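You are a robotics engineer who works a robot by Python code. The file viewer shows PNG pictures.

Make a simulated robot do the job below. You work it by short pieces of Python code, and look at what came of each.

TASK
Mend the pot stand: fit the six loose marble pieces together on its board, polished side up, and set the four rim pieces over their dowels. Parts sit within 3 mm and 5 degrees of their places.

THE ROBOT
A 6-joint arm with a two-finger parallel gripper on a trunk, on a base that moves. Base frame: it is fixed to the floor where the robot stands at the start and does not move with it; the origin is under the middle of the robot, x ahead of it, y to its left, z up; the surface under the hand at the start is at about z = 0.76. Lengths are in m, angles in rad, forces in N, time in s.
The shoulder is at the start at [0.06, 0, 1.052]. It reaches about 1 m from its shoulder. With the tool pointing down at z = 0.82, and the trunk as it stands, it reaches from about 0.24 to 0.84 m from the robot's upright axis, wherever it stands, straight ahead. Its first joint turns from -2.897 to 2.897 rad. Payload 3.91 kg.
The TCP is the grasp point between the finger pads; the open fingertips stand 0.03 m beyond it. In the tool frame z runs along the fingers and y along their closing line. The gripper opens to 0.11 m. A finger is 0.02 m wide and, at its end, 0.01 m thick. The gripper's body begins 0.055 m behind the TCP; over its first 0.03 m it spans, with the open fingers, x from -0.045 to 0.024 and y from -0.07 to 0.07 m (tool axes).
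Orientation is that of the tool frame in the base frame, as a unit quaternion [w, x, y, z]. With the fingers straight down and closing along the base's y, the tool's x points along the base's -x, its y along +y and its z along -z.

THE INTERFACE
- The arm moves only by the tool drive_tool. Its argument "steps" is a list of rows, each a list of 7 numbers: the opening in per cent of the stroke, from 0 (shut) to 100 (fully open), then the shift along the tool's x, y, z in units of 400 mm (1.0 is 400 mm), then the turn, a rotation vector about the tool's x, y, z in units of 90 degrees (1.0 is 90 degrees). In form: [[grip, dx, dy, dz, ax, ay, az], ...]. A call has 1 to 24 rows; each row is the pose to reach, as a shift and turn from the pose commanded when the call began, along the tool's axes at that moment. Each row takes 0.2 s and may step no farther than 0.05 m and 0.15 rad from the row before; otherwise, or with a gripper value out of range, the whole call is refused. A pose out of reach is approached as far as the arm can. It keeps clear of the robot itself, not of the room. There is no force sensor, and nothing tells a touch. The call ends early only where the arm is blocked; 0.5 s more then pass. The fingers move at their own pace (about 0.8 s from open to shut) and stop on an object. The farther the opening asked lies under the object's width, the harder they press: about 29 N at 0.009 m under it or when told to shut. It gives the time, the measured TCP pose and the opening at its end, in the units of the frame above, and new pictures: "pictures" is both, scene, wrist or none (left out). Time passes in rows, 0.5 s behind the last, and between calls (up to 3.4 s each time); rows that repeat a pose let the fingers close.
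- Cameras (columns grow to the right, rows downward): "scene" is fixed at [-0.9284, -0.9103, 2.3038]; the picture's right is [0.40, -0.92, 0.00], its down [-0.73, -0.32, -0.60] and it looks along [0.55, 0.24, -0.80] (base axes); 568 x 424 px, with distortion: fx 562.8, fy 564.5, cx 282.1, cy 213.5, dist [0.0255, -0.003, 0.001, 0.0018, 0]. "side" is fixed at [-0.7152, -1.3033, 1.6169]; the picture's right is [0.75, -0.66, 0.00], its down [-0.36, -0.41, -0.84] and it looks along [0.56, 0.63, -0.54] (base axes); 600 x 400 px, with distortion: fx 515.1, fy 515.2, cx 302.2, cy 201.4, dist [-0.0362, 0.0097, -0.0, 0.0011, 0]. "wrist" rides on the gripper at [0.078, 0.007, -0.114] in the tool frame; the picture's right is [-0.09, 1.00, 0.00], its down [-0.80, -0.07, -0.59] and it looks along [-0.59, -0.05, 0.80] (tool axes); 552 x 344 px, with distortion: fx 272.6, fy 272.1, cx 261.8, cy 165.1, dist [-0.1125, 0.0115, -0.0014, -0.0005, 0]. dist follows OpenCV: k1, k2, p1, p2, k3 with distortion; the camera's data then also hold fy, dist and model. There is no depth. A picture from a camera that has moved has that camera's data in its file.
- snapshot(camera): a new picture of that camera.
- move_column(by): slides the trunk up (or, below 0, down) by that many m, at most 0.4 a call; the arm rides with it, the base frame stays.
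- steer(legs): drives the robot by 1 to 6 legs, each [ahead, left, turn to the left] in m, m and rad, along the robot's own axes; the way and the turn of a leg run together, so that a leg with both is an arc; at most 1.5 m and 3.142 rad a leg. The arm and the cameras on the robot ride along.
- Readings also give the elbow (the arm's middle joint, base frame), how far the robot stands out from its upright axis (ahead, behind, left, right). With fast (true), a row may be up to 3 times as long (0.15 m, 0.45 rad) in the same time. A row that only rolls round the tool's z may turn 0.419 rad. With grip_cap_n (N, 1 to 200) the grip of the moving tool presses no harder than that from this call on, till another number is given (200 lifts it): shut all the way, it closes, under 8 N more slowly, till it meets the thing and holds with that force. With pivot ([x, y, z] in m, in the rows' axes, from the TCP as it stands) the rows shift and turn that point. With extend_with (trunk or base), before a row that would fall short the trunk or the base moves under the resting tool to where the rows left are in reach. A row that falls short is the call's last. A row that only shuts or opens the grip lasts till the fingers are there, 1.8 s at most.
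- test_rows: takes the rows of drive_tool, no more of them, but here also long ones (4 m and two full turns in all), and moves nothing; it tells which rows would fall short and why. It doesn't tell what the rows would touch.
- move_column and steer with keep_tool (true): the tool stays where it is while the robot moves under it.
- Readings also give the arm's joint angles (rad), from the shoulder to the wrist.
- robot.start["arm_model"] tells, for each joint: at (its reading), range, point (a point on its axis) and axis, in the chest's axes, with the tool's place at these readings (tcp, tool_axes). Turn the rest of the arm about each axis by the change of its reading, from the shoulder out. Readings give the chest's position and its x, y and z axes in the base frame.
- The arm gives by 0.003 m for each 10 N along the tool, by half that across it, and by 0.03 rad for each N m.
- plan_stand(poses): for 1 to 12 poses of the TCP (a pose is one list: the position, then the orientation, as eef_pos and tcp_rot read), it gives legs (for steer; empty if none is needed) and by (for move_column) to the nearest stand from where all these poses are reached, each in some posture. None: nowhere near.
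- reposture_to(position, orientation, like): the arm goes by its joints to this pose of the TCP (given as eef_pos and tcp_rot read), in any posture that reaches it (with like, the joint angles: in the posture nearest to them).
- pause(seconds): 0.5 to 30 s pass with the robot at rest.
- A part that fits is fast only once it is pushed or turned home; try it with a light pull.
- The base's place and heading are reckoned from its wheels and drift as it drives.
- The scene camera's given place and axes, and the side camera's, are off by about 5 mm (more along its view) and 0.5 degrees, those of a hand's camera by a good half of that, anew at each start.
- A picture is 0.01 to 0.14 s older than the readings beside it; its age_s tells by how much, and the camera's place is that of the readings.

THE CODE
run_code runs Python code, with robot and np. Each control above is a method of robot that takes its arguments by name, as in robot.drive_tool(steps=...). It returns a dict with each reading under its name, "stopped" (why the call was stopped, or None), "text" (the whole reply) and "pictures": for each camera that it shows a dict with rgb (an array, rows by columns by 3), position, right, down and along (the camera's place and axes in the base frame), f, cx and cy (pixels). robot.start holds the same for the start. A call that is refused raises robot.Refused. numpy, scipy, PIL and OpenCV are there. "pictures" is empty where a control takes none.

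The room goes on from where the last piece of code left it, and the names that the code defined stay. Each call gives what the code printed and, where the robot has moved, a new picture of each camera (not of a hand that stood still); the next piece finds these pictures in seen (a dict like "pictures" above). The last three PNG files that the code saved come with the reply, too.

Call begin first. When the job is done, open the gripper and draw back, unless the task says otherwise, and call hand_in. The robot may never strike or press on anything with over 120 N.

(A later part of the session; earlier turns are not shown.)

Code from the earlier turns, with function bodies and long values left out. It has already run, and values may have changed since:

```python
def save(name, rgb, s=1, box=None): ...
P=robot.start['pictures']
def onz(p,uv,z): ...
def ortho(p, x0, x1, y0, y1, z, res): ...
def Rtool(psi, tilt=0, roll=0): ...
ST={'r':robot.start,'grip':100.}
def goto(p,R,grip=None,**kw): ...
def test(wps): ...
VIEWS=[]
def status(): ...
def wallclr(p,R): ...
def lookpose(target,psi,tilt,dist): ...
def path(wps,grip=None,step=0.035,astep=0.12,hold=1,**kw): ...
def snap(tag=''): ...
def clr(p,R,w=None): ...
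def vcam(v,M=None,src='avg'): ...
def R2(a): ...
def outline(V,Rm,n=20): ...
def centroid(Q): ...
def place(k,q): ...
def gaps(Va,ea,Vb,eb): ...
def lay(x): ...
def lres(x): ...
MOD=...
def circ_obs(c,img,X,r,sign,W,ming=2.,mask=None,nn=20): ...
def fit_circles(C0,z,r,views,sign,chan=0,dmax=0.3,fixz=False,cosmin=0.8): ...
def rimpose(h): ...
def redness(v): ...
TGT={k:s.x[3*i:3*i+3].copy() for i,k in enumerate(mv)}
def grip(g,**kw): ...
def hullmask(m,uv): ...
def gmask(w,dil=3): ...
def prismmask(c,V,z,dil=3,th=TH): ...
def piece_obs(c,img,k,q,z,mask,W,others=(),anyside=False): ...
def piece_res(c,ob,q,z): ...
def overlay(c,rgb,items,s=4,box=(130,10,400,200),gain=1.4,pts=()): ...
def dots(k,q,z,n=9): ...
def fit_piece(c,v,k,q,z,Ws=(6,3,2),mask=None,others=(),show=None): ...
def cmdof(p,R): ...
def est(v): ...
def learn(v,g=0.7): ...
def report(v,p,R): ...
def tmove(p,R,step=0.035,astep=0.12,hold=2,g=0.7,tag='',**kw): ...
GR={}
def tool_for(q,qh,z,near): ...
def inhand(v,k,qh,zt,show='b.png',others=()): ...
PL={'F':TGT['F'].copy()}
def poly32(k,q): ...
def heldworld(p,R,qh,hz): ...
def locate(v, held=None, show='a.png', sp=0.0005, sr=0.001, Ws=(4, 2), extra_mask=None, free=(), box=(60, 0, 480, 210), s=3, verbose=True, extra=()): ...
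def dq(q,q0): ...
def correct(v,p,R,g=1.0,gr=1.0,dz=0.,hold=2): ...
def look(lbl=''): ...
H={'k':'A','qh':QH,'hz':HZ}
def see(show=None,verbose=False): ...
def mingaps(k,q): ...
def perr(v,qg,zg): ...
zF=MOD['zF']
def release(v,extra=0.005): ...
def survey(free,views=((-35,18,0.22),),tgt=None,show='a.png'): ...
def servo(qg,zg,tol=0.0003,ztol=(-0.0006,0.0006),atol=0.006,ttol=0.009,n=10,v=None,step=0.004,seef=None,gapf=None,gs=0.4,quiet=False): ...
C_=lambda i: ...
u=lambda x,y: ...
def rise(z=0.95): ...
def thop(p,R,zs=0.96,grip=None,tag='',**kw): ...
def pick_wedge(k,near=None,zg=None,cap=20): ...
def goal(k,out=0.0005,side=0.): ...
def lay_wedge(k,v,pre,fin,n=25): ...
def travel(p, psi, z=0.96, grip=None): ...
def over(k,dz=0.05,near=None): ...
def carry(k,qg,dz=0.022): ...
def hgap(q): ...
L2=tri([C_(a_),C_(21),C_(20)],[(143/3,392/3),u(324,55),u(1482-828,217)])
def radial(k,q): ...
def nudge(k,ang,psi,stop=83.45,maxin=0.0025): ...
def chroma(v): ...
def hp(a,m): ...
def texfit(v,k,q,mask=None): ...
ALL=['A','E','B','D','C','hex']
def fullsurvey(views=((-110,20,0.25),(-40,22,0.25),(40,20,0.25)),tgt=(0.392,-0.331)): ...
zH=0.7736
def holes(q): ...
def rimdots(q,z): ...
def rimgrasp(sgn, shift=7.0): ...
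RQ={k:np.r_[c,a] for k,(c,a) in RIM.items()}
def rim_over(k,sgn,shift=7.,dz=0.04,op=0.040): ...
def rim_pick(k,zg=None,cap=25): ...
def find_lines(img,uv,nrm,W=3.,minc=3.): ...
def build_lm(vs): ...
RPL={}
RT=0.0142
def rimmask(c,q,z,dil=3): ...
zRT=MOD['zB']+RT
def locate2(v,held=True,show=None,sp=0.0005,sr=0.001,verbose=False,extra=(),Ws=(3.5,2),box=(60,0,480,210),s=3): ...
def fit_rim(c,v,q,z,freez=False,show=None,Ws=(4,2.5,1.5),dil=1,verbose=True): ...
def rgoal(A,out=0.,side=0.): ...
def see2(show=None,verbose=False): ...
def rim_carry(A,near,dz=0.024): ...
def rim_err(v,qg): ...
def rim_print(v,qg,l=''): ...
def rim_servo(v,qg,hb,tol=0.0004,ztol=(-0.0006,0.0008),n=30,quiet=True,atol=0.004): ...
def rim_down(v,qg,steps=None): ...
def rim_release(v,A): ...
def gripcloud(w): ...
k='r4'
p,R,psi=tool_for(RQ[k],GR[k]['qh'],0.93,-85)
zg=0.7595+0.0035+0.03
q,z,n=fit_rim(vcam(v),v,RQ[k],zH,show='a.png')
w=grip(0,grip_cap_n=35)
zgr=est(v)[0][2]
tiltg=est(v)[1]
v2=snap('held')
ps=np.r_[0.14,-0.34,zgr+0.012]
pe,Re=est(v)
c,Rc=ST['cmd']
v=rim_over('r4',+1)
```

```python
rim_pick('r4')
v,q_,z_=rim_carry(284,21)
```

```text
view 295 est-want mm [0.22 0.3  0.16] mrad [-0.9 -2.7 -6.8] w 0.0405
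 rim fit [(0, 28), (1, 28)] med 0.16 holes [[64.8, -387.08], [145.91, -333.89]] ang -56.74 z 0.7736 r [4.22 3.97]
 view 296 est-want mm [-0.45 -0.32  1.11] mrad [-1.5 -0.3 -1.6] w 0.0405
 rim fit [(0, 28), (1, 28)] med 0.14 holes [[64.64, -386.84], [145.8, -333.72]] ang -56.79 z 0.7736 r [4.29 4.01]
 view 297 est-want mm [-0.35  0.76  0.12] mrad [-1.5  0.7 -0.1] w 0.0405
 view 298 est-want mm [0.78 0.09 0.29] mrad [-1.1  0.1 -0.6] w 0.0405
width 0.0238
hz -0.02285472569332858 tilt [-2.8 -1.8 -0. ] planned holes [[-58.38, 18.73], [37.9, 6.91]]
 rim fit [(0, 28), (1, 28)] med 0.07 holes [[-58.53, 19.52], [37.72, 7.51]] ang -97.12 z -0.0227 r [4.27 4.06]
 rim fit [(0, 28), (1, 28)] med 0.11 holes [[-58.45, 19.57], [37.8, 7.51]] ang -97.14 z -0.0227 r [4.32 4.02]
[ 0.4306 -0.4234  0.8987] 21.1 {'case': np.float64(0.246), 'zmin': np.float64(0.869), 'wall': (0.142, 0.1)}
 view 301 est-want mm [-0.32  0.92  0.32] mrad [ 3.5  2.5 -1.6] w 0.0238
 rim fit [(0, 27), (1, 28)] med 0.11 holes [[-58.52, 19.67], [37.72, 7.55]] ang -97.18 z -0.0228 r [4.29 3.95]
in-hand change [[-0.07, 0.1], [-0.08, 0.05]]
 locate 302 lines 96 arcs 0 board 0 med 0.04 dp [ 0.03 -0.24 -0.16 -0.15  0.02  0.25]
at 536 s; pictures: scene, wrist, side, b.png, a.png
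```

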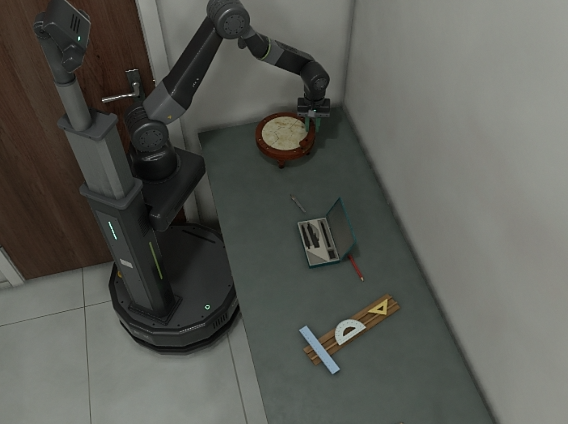

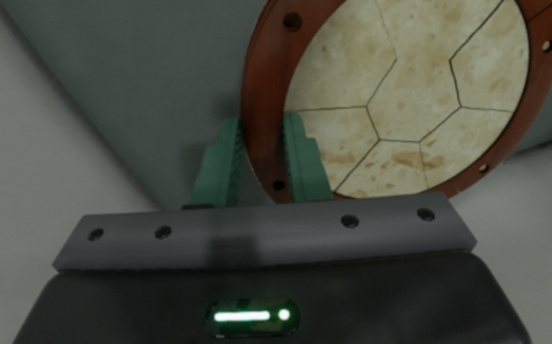

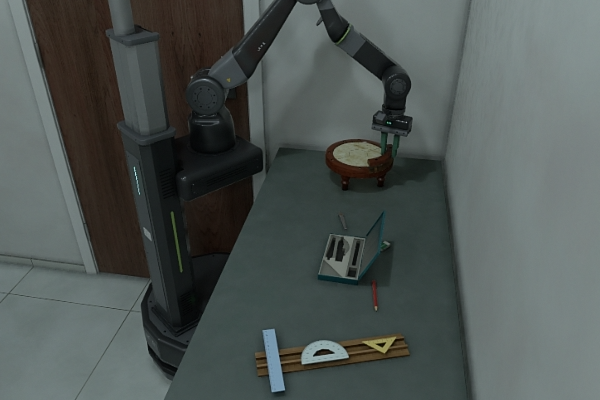

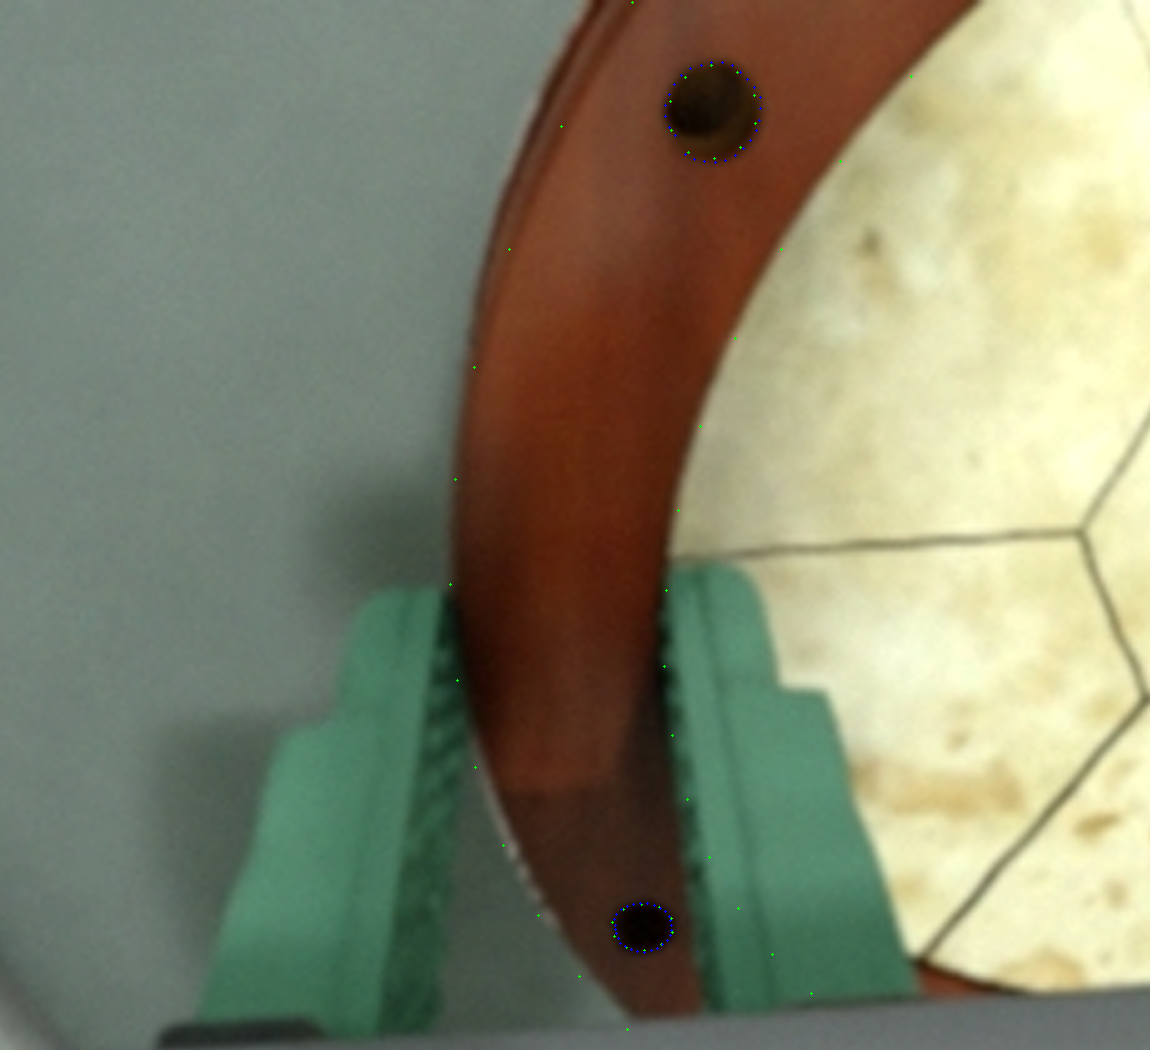

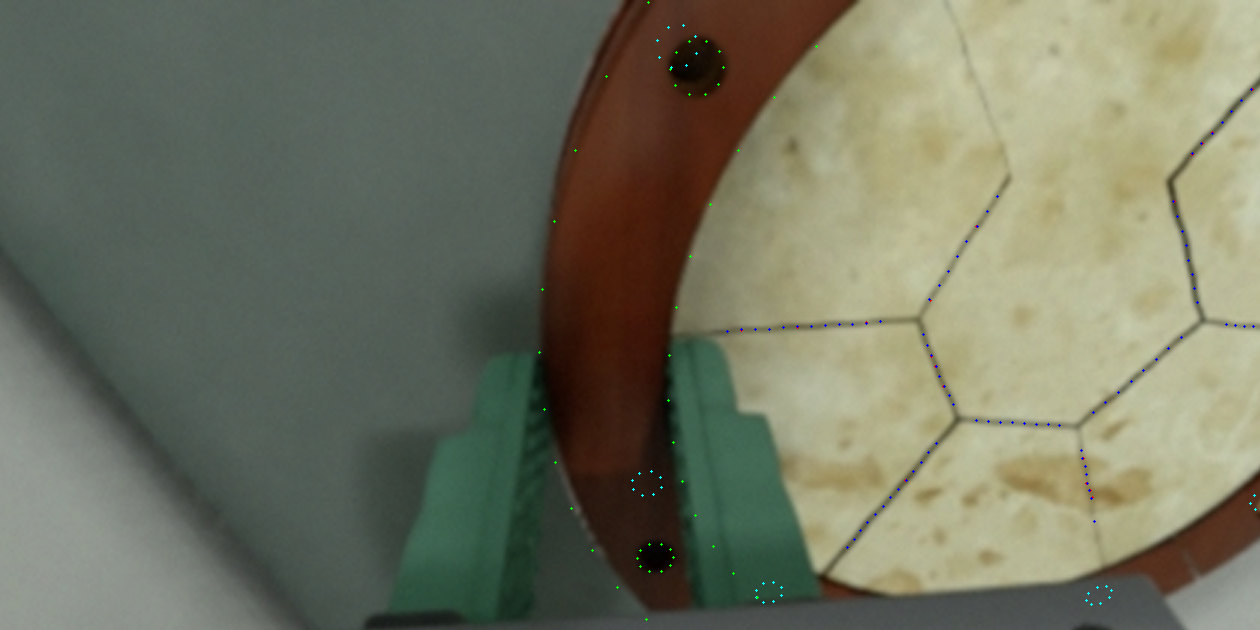

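```python
H['qh'],H['hz']=(q_+H['qh'])/2,(z_+H['hz'])/2
QG=rgoal(284,0.0012)
v,ok=rim_servo(v,QG,0.0158,tol=0.00045); assert ok
v,ok=rim_down(v,QG,[0.0128]); assert ok
QG=rgoal(284,0.0004)
v,ok=rim_servo(v,QG,0.0126,tol=0.00045,ztol=(-0.0008,0.0007)); assert ok
hfin=(zF-MOD['zB'])+0.0007+(0.03+H['hz'])-RT
v,ok=rim_down(v,QG,[0.0105,0.0083,hfin])
if ok: rim_release(v,284)
```

```text
it 10 holes(out,ccw) [[-0.35, -0.14], [-0.24, -0.14]] bottom [16.6 16.4] yaw -1.1 tilt [3.2 2.7] med 0.05 0.0238
   to 12.8 holes(out,ccw) [[-0.82, 0.36], [-0.71, 0.35]] bottom [12.3 12. ] yaw -1.1 tilt [3.6 4.1] med 0.04 0.0238
      in-hand [[0.01, 0.01], [0.01, 0.04]] dp [-0.35 -0.22 -0.02  0.24  0.02  0.14]
   it 0 holes(out,ccw) [[-0.02, 0.36], [0.09, 0.35]] bottom [12.3 12. ] yaw -1.1 tilt [3.6 4.1] med 0.04 0.0238
   to 10.5 holes(out,ccw) [[0.17, -0.27], [0.26, -0.27]] bottom [10.7 10.5] yaw -1.0 tilt [4.2 3. ] med 0.04 0.0238
      in-hand [[0.03, -0.03], [0.03, -0.03]] dp [ 0.16  0.56  0.51  0.35  0.12 -0.05]
   to 8.3 holes(out,ccw) [[-0.03, 0.34], [0.08, 0.34]] bottom [8.1 7.9] yaw -1.1 tilt [4.7 3.6] med 0.04 0.0238
      in-hand [[0.01, -0.04], [-0.0, -0.13]] dp [ 0.06 -0.47 -0.1   0.02  0.35 -0.32]
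   to 6.2 holes(out,ccw) [[-0.1, 0.55], [-0.02, 0.54]] bottom [7.  6.6] yaw -0.8 tilt [3.6 4.8] med 0.04 0.0238
      in-hand [[-0.02, -0.07], [-0.02, -0.12]] dp [ 0.84  0.46  0.47  0.4  -0.06 -0.59]
opened 0.031
 rim fit [(0, 28), (1, 22)] med 0.16 holes [[369.06, -425.94], [463.2, -402.56]] ang 283.95 z 0.8516 r [4.27 4.44]
top above board 13.9 [[0.01, 0.27], [0.03, 0.18]]
 locate 318 lines 97 arcs 0 board 0 med 0.03 dp [-0.41  0.03 -0.01  0.26  0.14 -0.13]
at 548 s; pictures: scene, wrist, side, b.png, a.png
```

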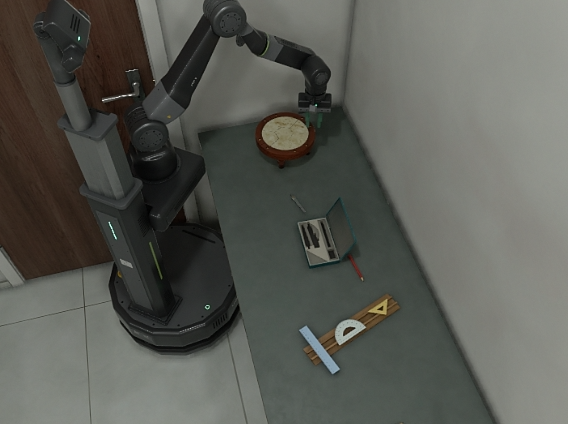

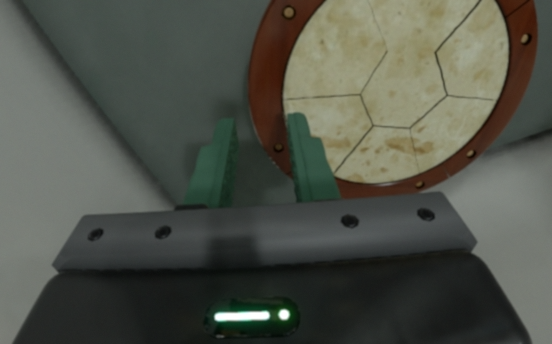

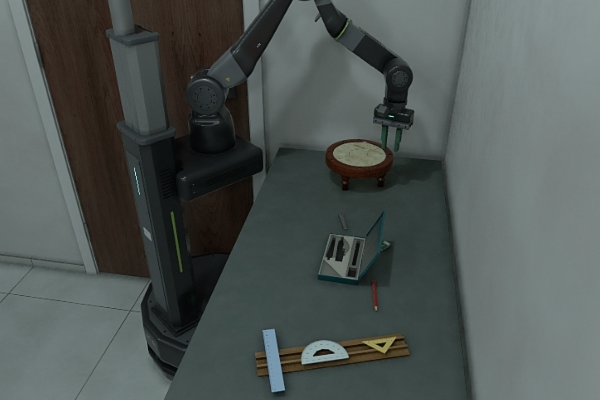

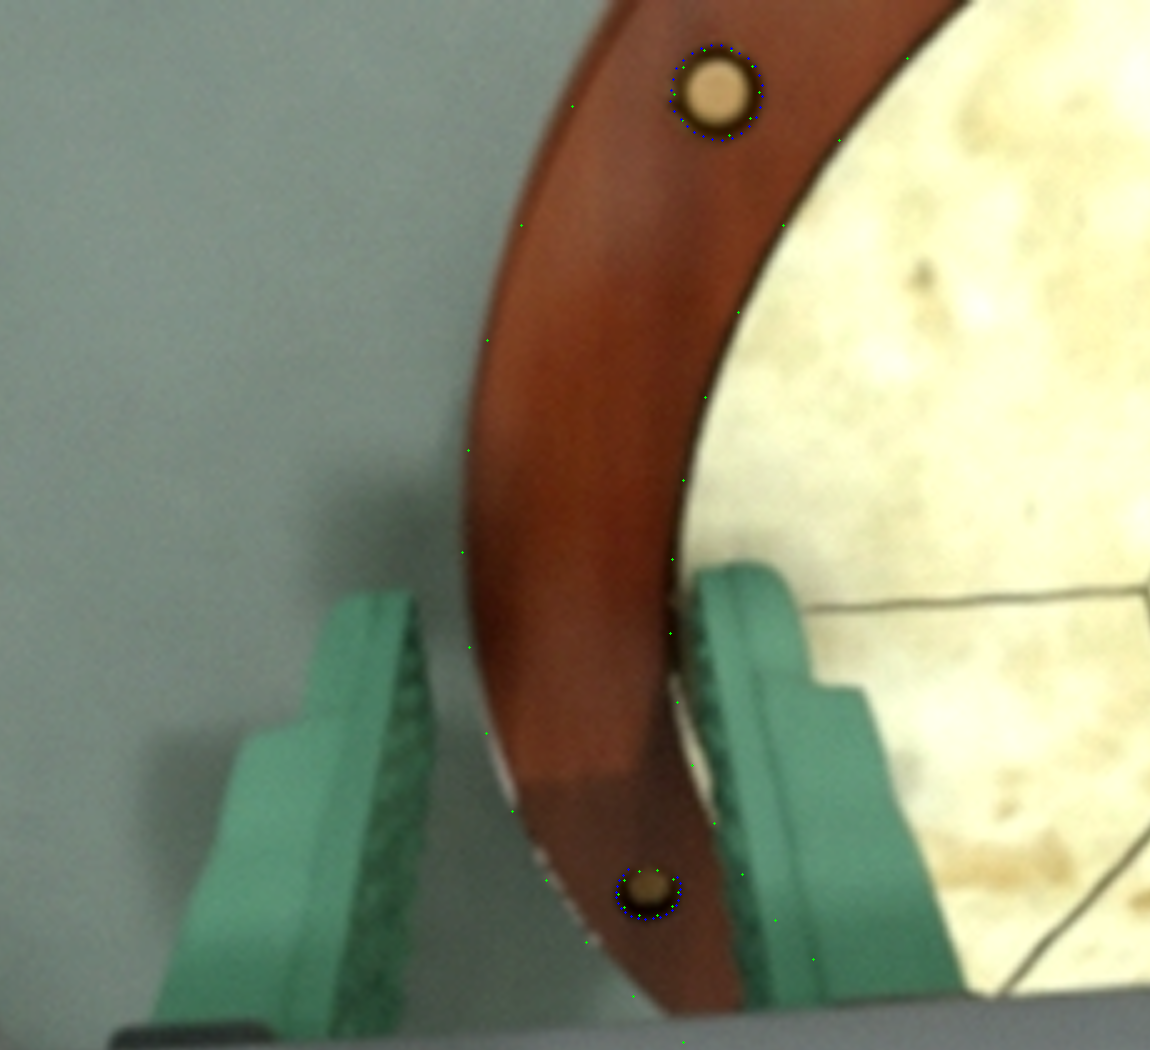

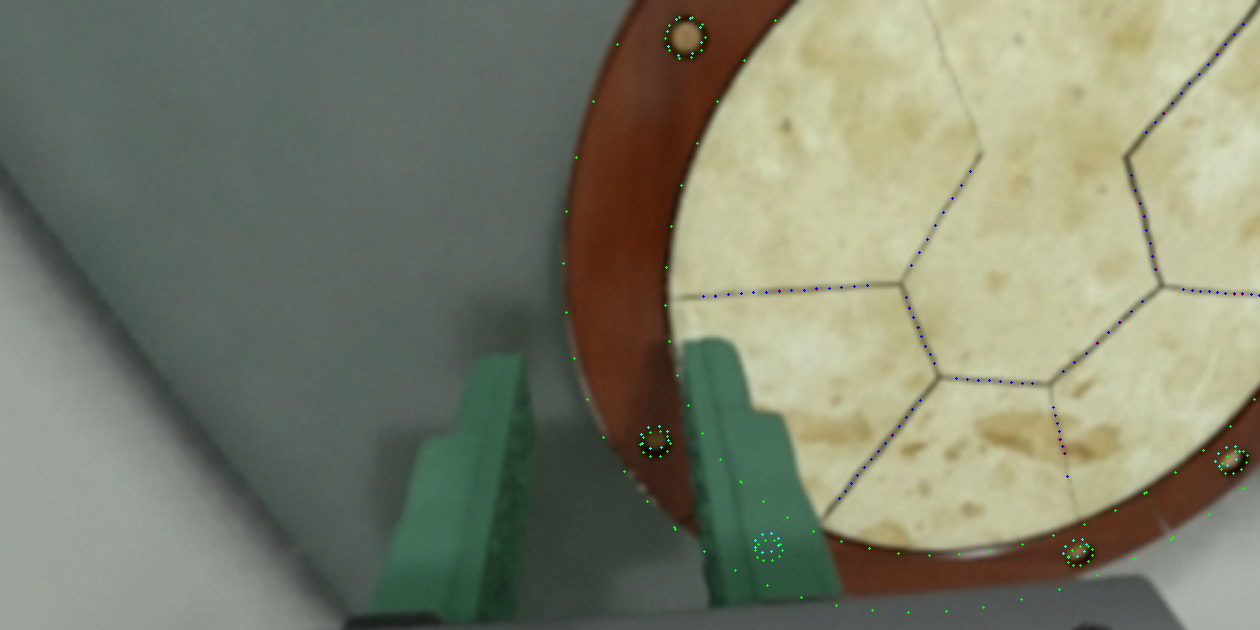

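```python
rise(0.96); n0=len(VIEWS)
for psi,tilt,d in((40,20,0.27),(-40,22,0.27),(-110,20,0.27)):
    p,R=lookpose([0.392,-0.331,0.85],psi,tilt,d); assert min(wallclr(p,R))>0.015
    goto(p,R,grip=100,hold=2); v=snap('final'); locate2(v,held=False,verbose=True)
FV=VIEWS[n0:]
for k in ALL+['F']:
    r=[texfit(x,k,PL[k]) for x in FV]; r=[x[0] for x in r if x[0] is not None]; print(k,dq(np.mean(r,0),TGT[k]),len(r))
for A in RPL:
    for x in FV:
        q,z,n=fit_rim(vcam(x),x,rgoal(A),zRT,freez=True,Ws=(1.5,1.2),verbose=False)
        if n==2: print(A,'top %.1f'%((z-MOD['zB'])*1000),np.round((holes(q)-holes(rgoal(A)))*1000,2).tolist(),'%.2f deg'%(np.degrees(q[2])-A))
B=(0.28,0.512,-0.449,-0.217)
save('a.png',np.hstack([np.clip(ortho(vcam(x),*B,zF,0.0003)*1.5,0,255) for x in FV[:2]]))
# low views from the open side
LV=[]
for psi,tilt in((15,-35),):
    p,R=lookpose([0.36,-0.343,0.84],psi,tilt,0.30); print(np.round(p,3),clr(p,R),test([(p,R)])[:80])
```

```text
locate 319 lines 103 arcs 0 board 0 med 0.05 dp [-0.04  0.03 -0.47  0.05  0.05 -0.66]
 locate 320 lines 100 arcs 0 board 0 med 0.04 dp [ 0.62  0.31  0.18  0.17 -0.35 -0.56]
 locate 321 lines 105 arcs 0 board 0 med 0.04 dp [ 0.19  0.3  -0.21  0.19 -0.09  0.38]
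A dxy [-0.23 -0.14] mm, 0.25 deg 3
E dxy [ 0.52 -0.09] mm, 0.10 deg 3
B dxy [-0.36  0.78] mm, -0.17 deg 3
D dxy [-0.21  0.66] mm, 0.06 deg 3
C dxy [-0.18  1.03] mm, 0.01 deg 3
hex dxy [-0.36 -0.13] mm, 0.28 deg 3
F dxy [ 0.03 -0.12] mm, 0.09 deg 3
194 top 13.6 [[0.04, 0.24], [0.22, 0.28]] 0.11 deg
194 top 12.6 [[0.18, 0.14], [0.15, 0.13]] -0.02 deg
194 top 13.7 [[0.1, 0.36], [0.14, 0.37]] 0.03 deg
104 top 14.2 [[0.04, 0.2], [0.17, -0.3]] 0.30 deg
104 top 12.0 [[0.02, 0.06], [0.16, -0.51]] 0.35 deg
14 top 13.3 [[-0.18, -0.18], [-0.13, -0.17]] -0.03 deg
[ 0.236 -0.373  0.946] {'case': np.float64(0.195), 'zmin': np.float64(0.915), 'wall': (0.293, 0.276)} every row is in reach
at 556 s; pictures: scene, wrist, side, a.png
```

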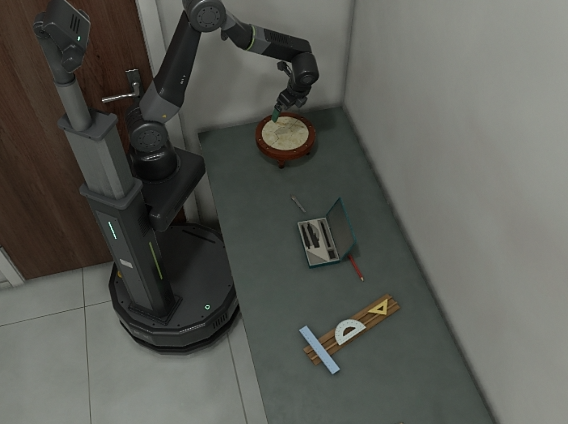

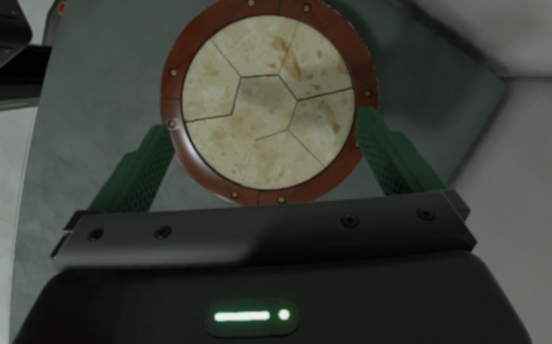

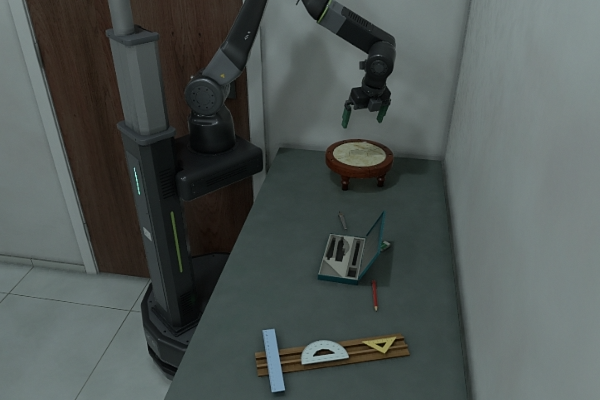

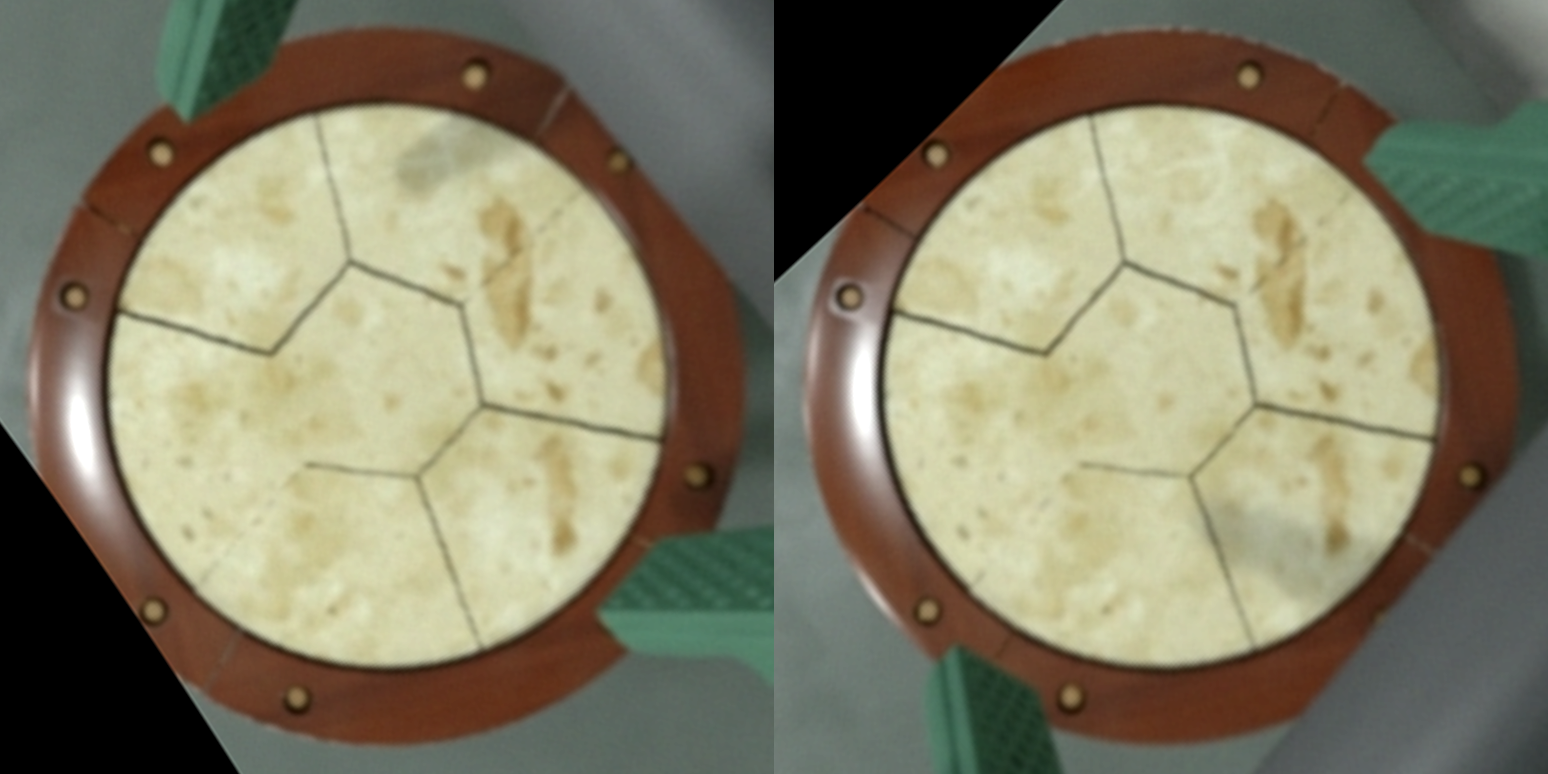

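```python
travel((0.22,-0.38),15,z=0.98)
for psi,tilt,tg in((15,-40,[0.35,-0.345,0.835]),(60,-35,[0.37,-0.375,0.835])):
    p,R=lookpose(tg,psi,tilt,0.29); c=clr(p,R); t=test([(p,R)]); print(np.round(p,3),c,t[:60])
    if c['case']>0.04 and c['zmin']>0.885 and t.startswith('every'): goto(p,R,hold=2); LV.append(snap('low'))
save('a.png',np.vstack([np.clip(x['rgb'][40:200,130:400][::-1,::-1]*1.9,0,255) for x in LV]),4.5)
goto([0.25,-0.36,1.05],Rtool(0),grip=100,hold=2); ST['r']=robot.pause(seconds=2); status()
```

```text
[ 0.226 -0.375  0.925] {'case': np.float64(0.174), 'zmin': np.float64(0.895), 'wall': (0.308, 0.282)} every row is in reach
[ 0.308 -0.477  0.935] {'case': np.float64(0.099), 'zmin': np.float64(0.905), 'wall': (0.305, 0.116)} every row is in reach
tcp [ 0.25   -0.3592  1.0495] psi 0.11 z-axis [-0.     0.002 -1.   ] w 0.1094 q [0.923, 0.368, 0.0, 1.7, 0.002, 1.073, -0.923] chest [0.0008, -0.0001, 1.0517]
at 569 s; pictures: scene, wrist, side, a.png
```

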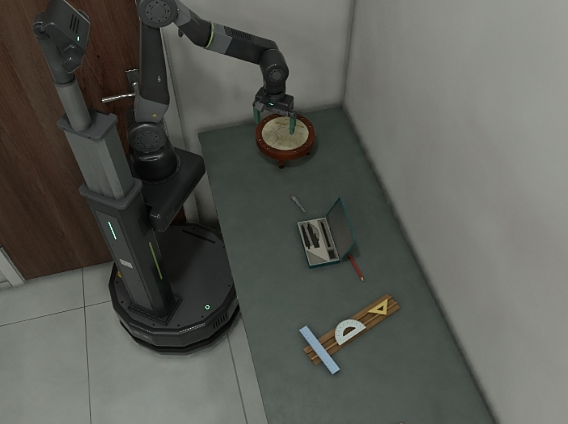

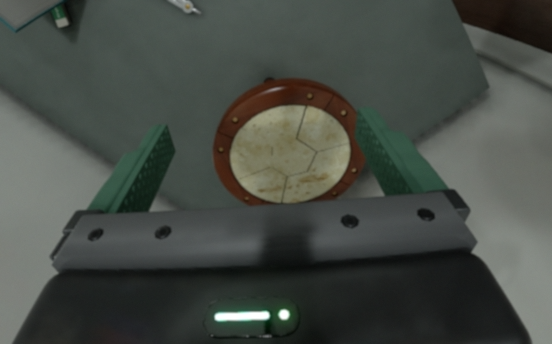

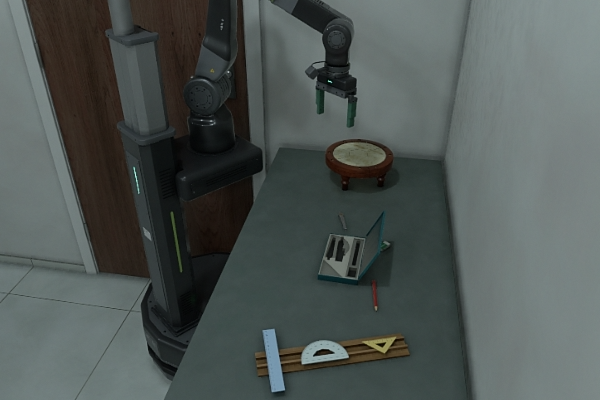

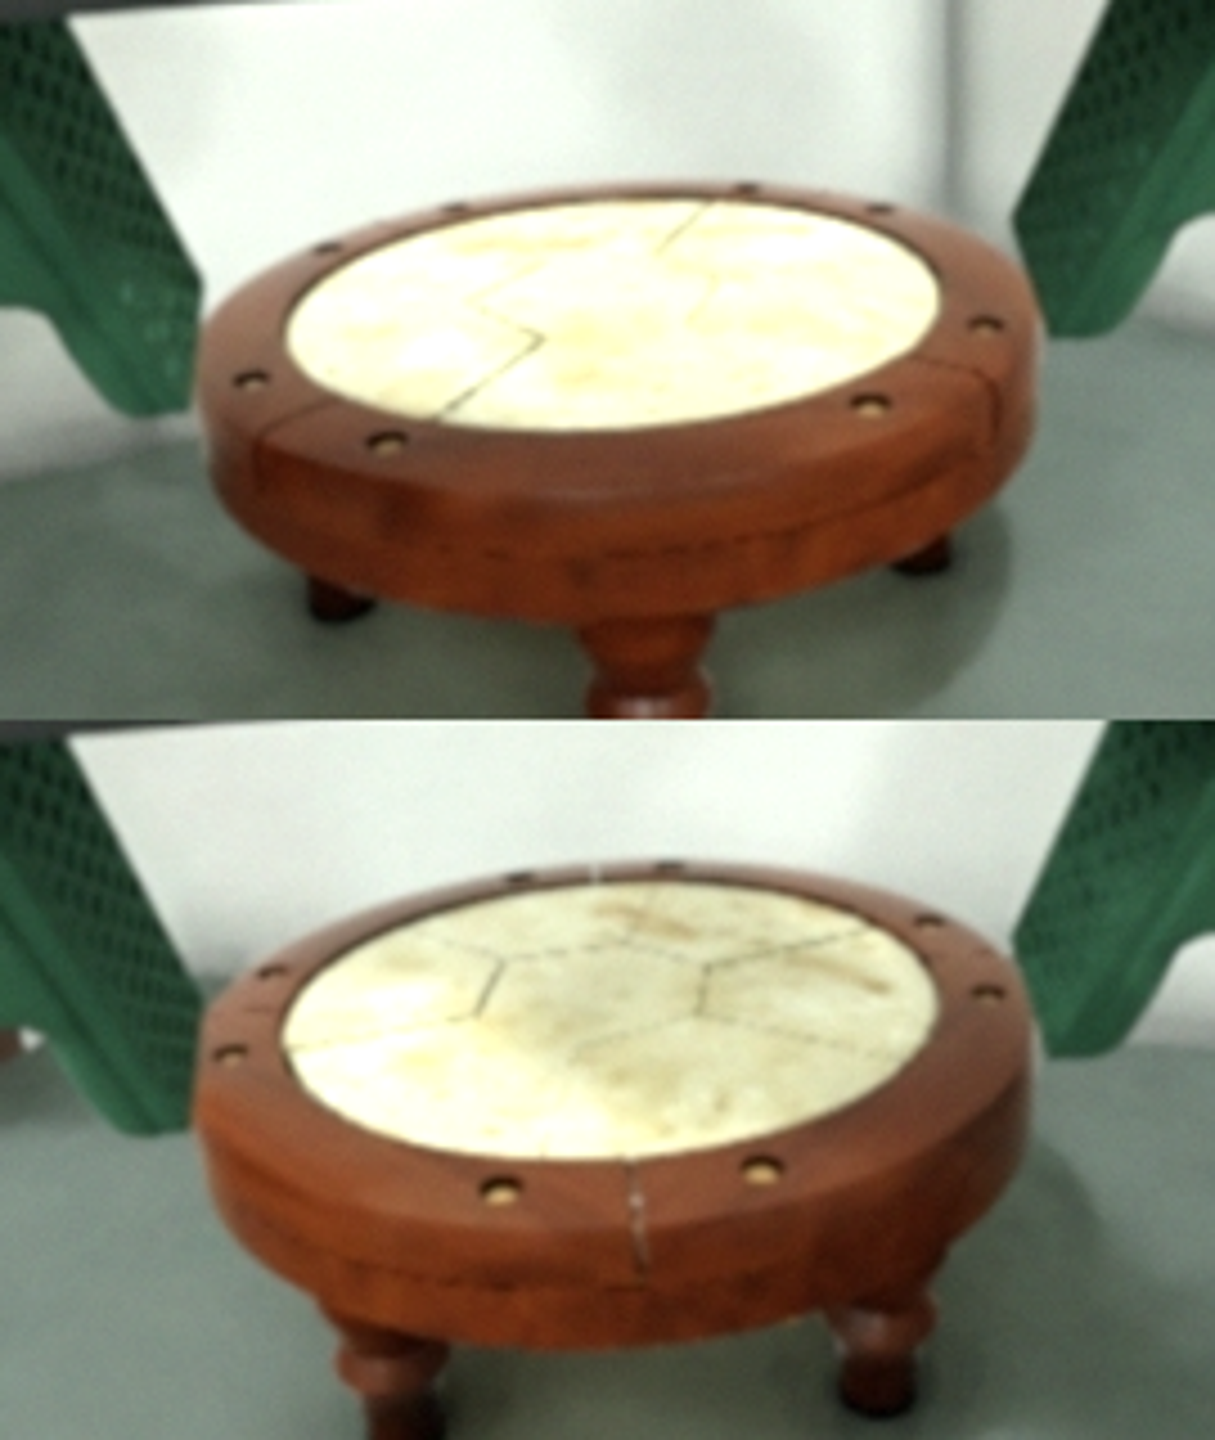

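```python
save('b.png',np.hstack([np.clip(x['side']['rgb'][120:400,190:470]*1.5,0,255) for x in(P,seen)]),3)
save('c.png',np.hstack([np.clip(x['scene']['rgb'][100:390,200:430]*1.4,0,255) for x in(P,seen)]),3)
```

```text
at 569 s; pictures: b.png, c.png
```

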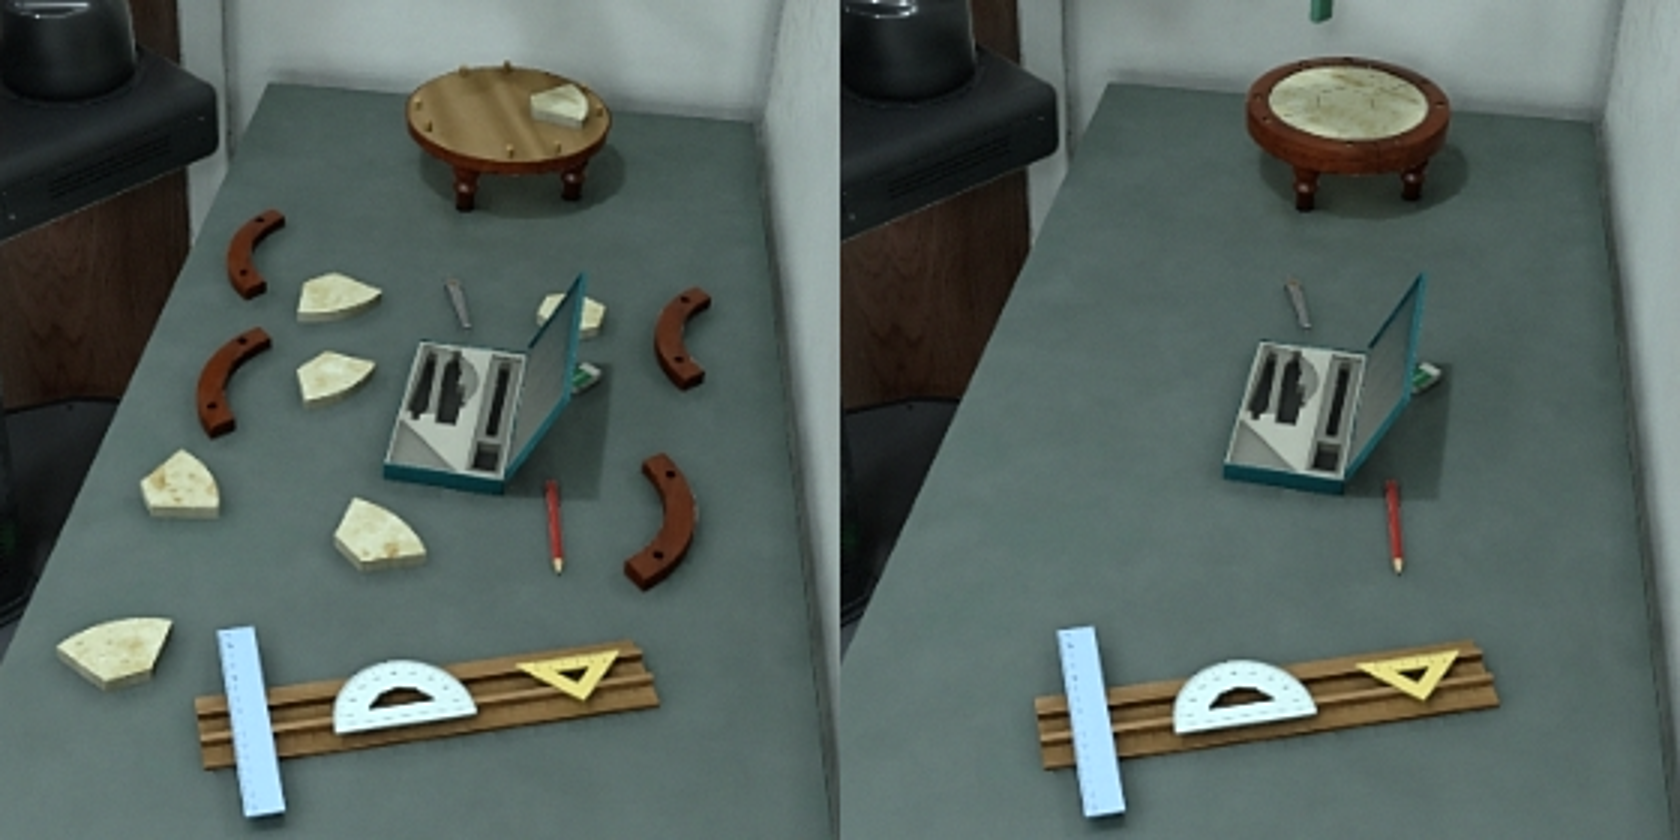

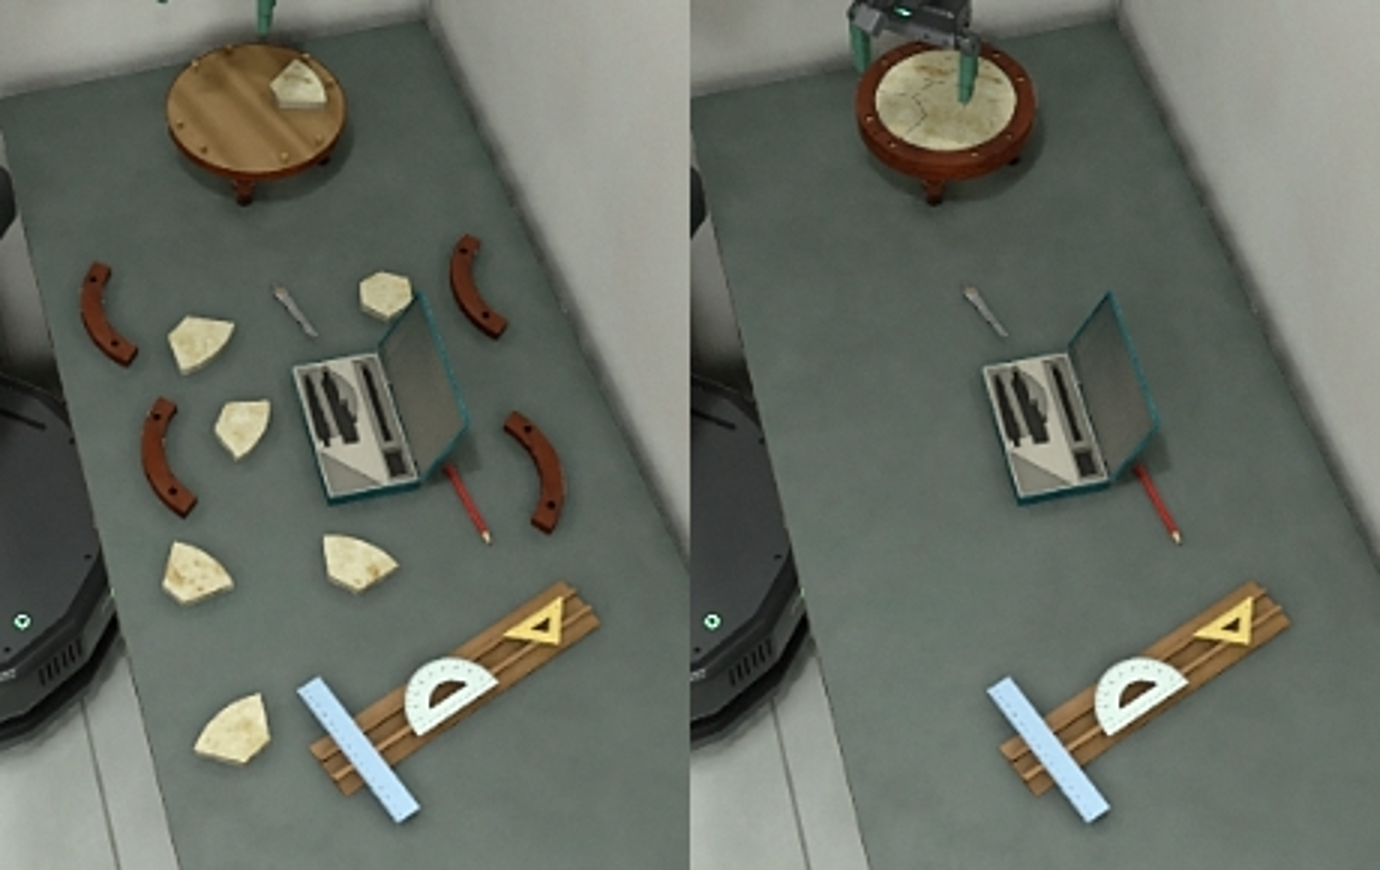

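Request:
hand_in()

```text
Handed in.
```

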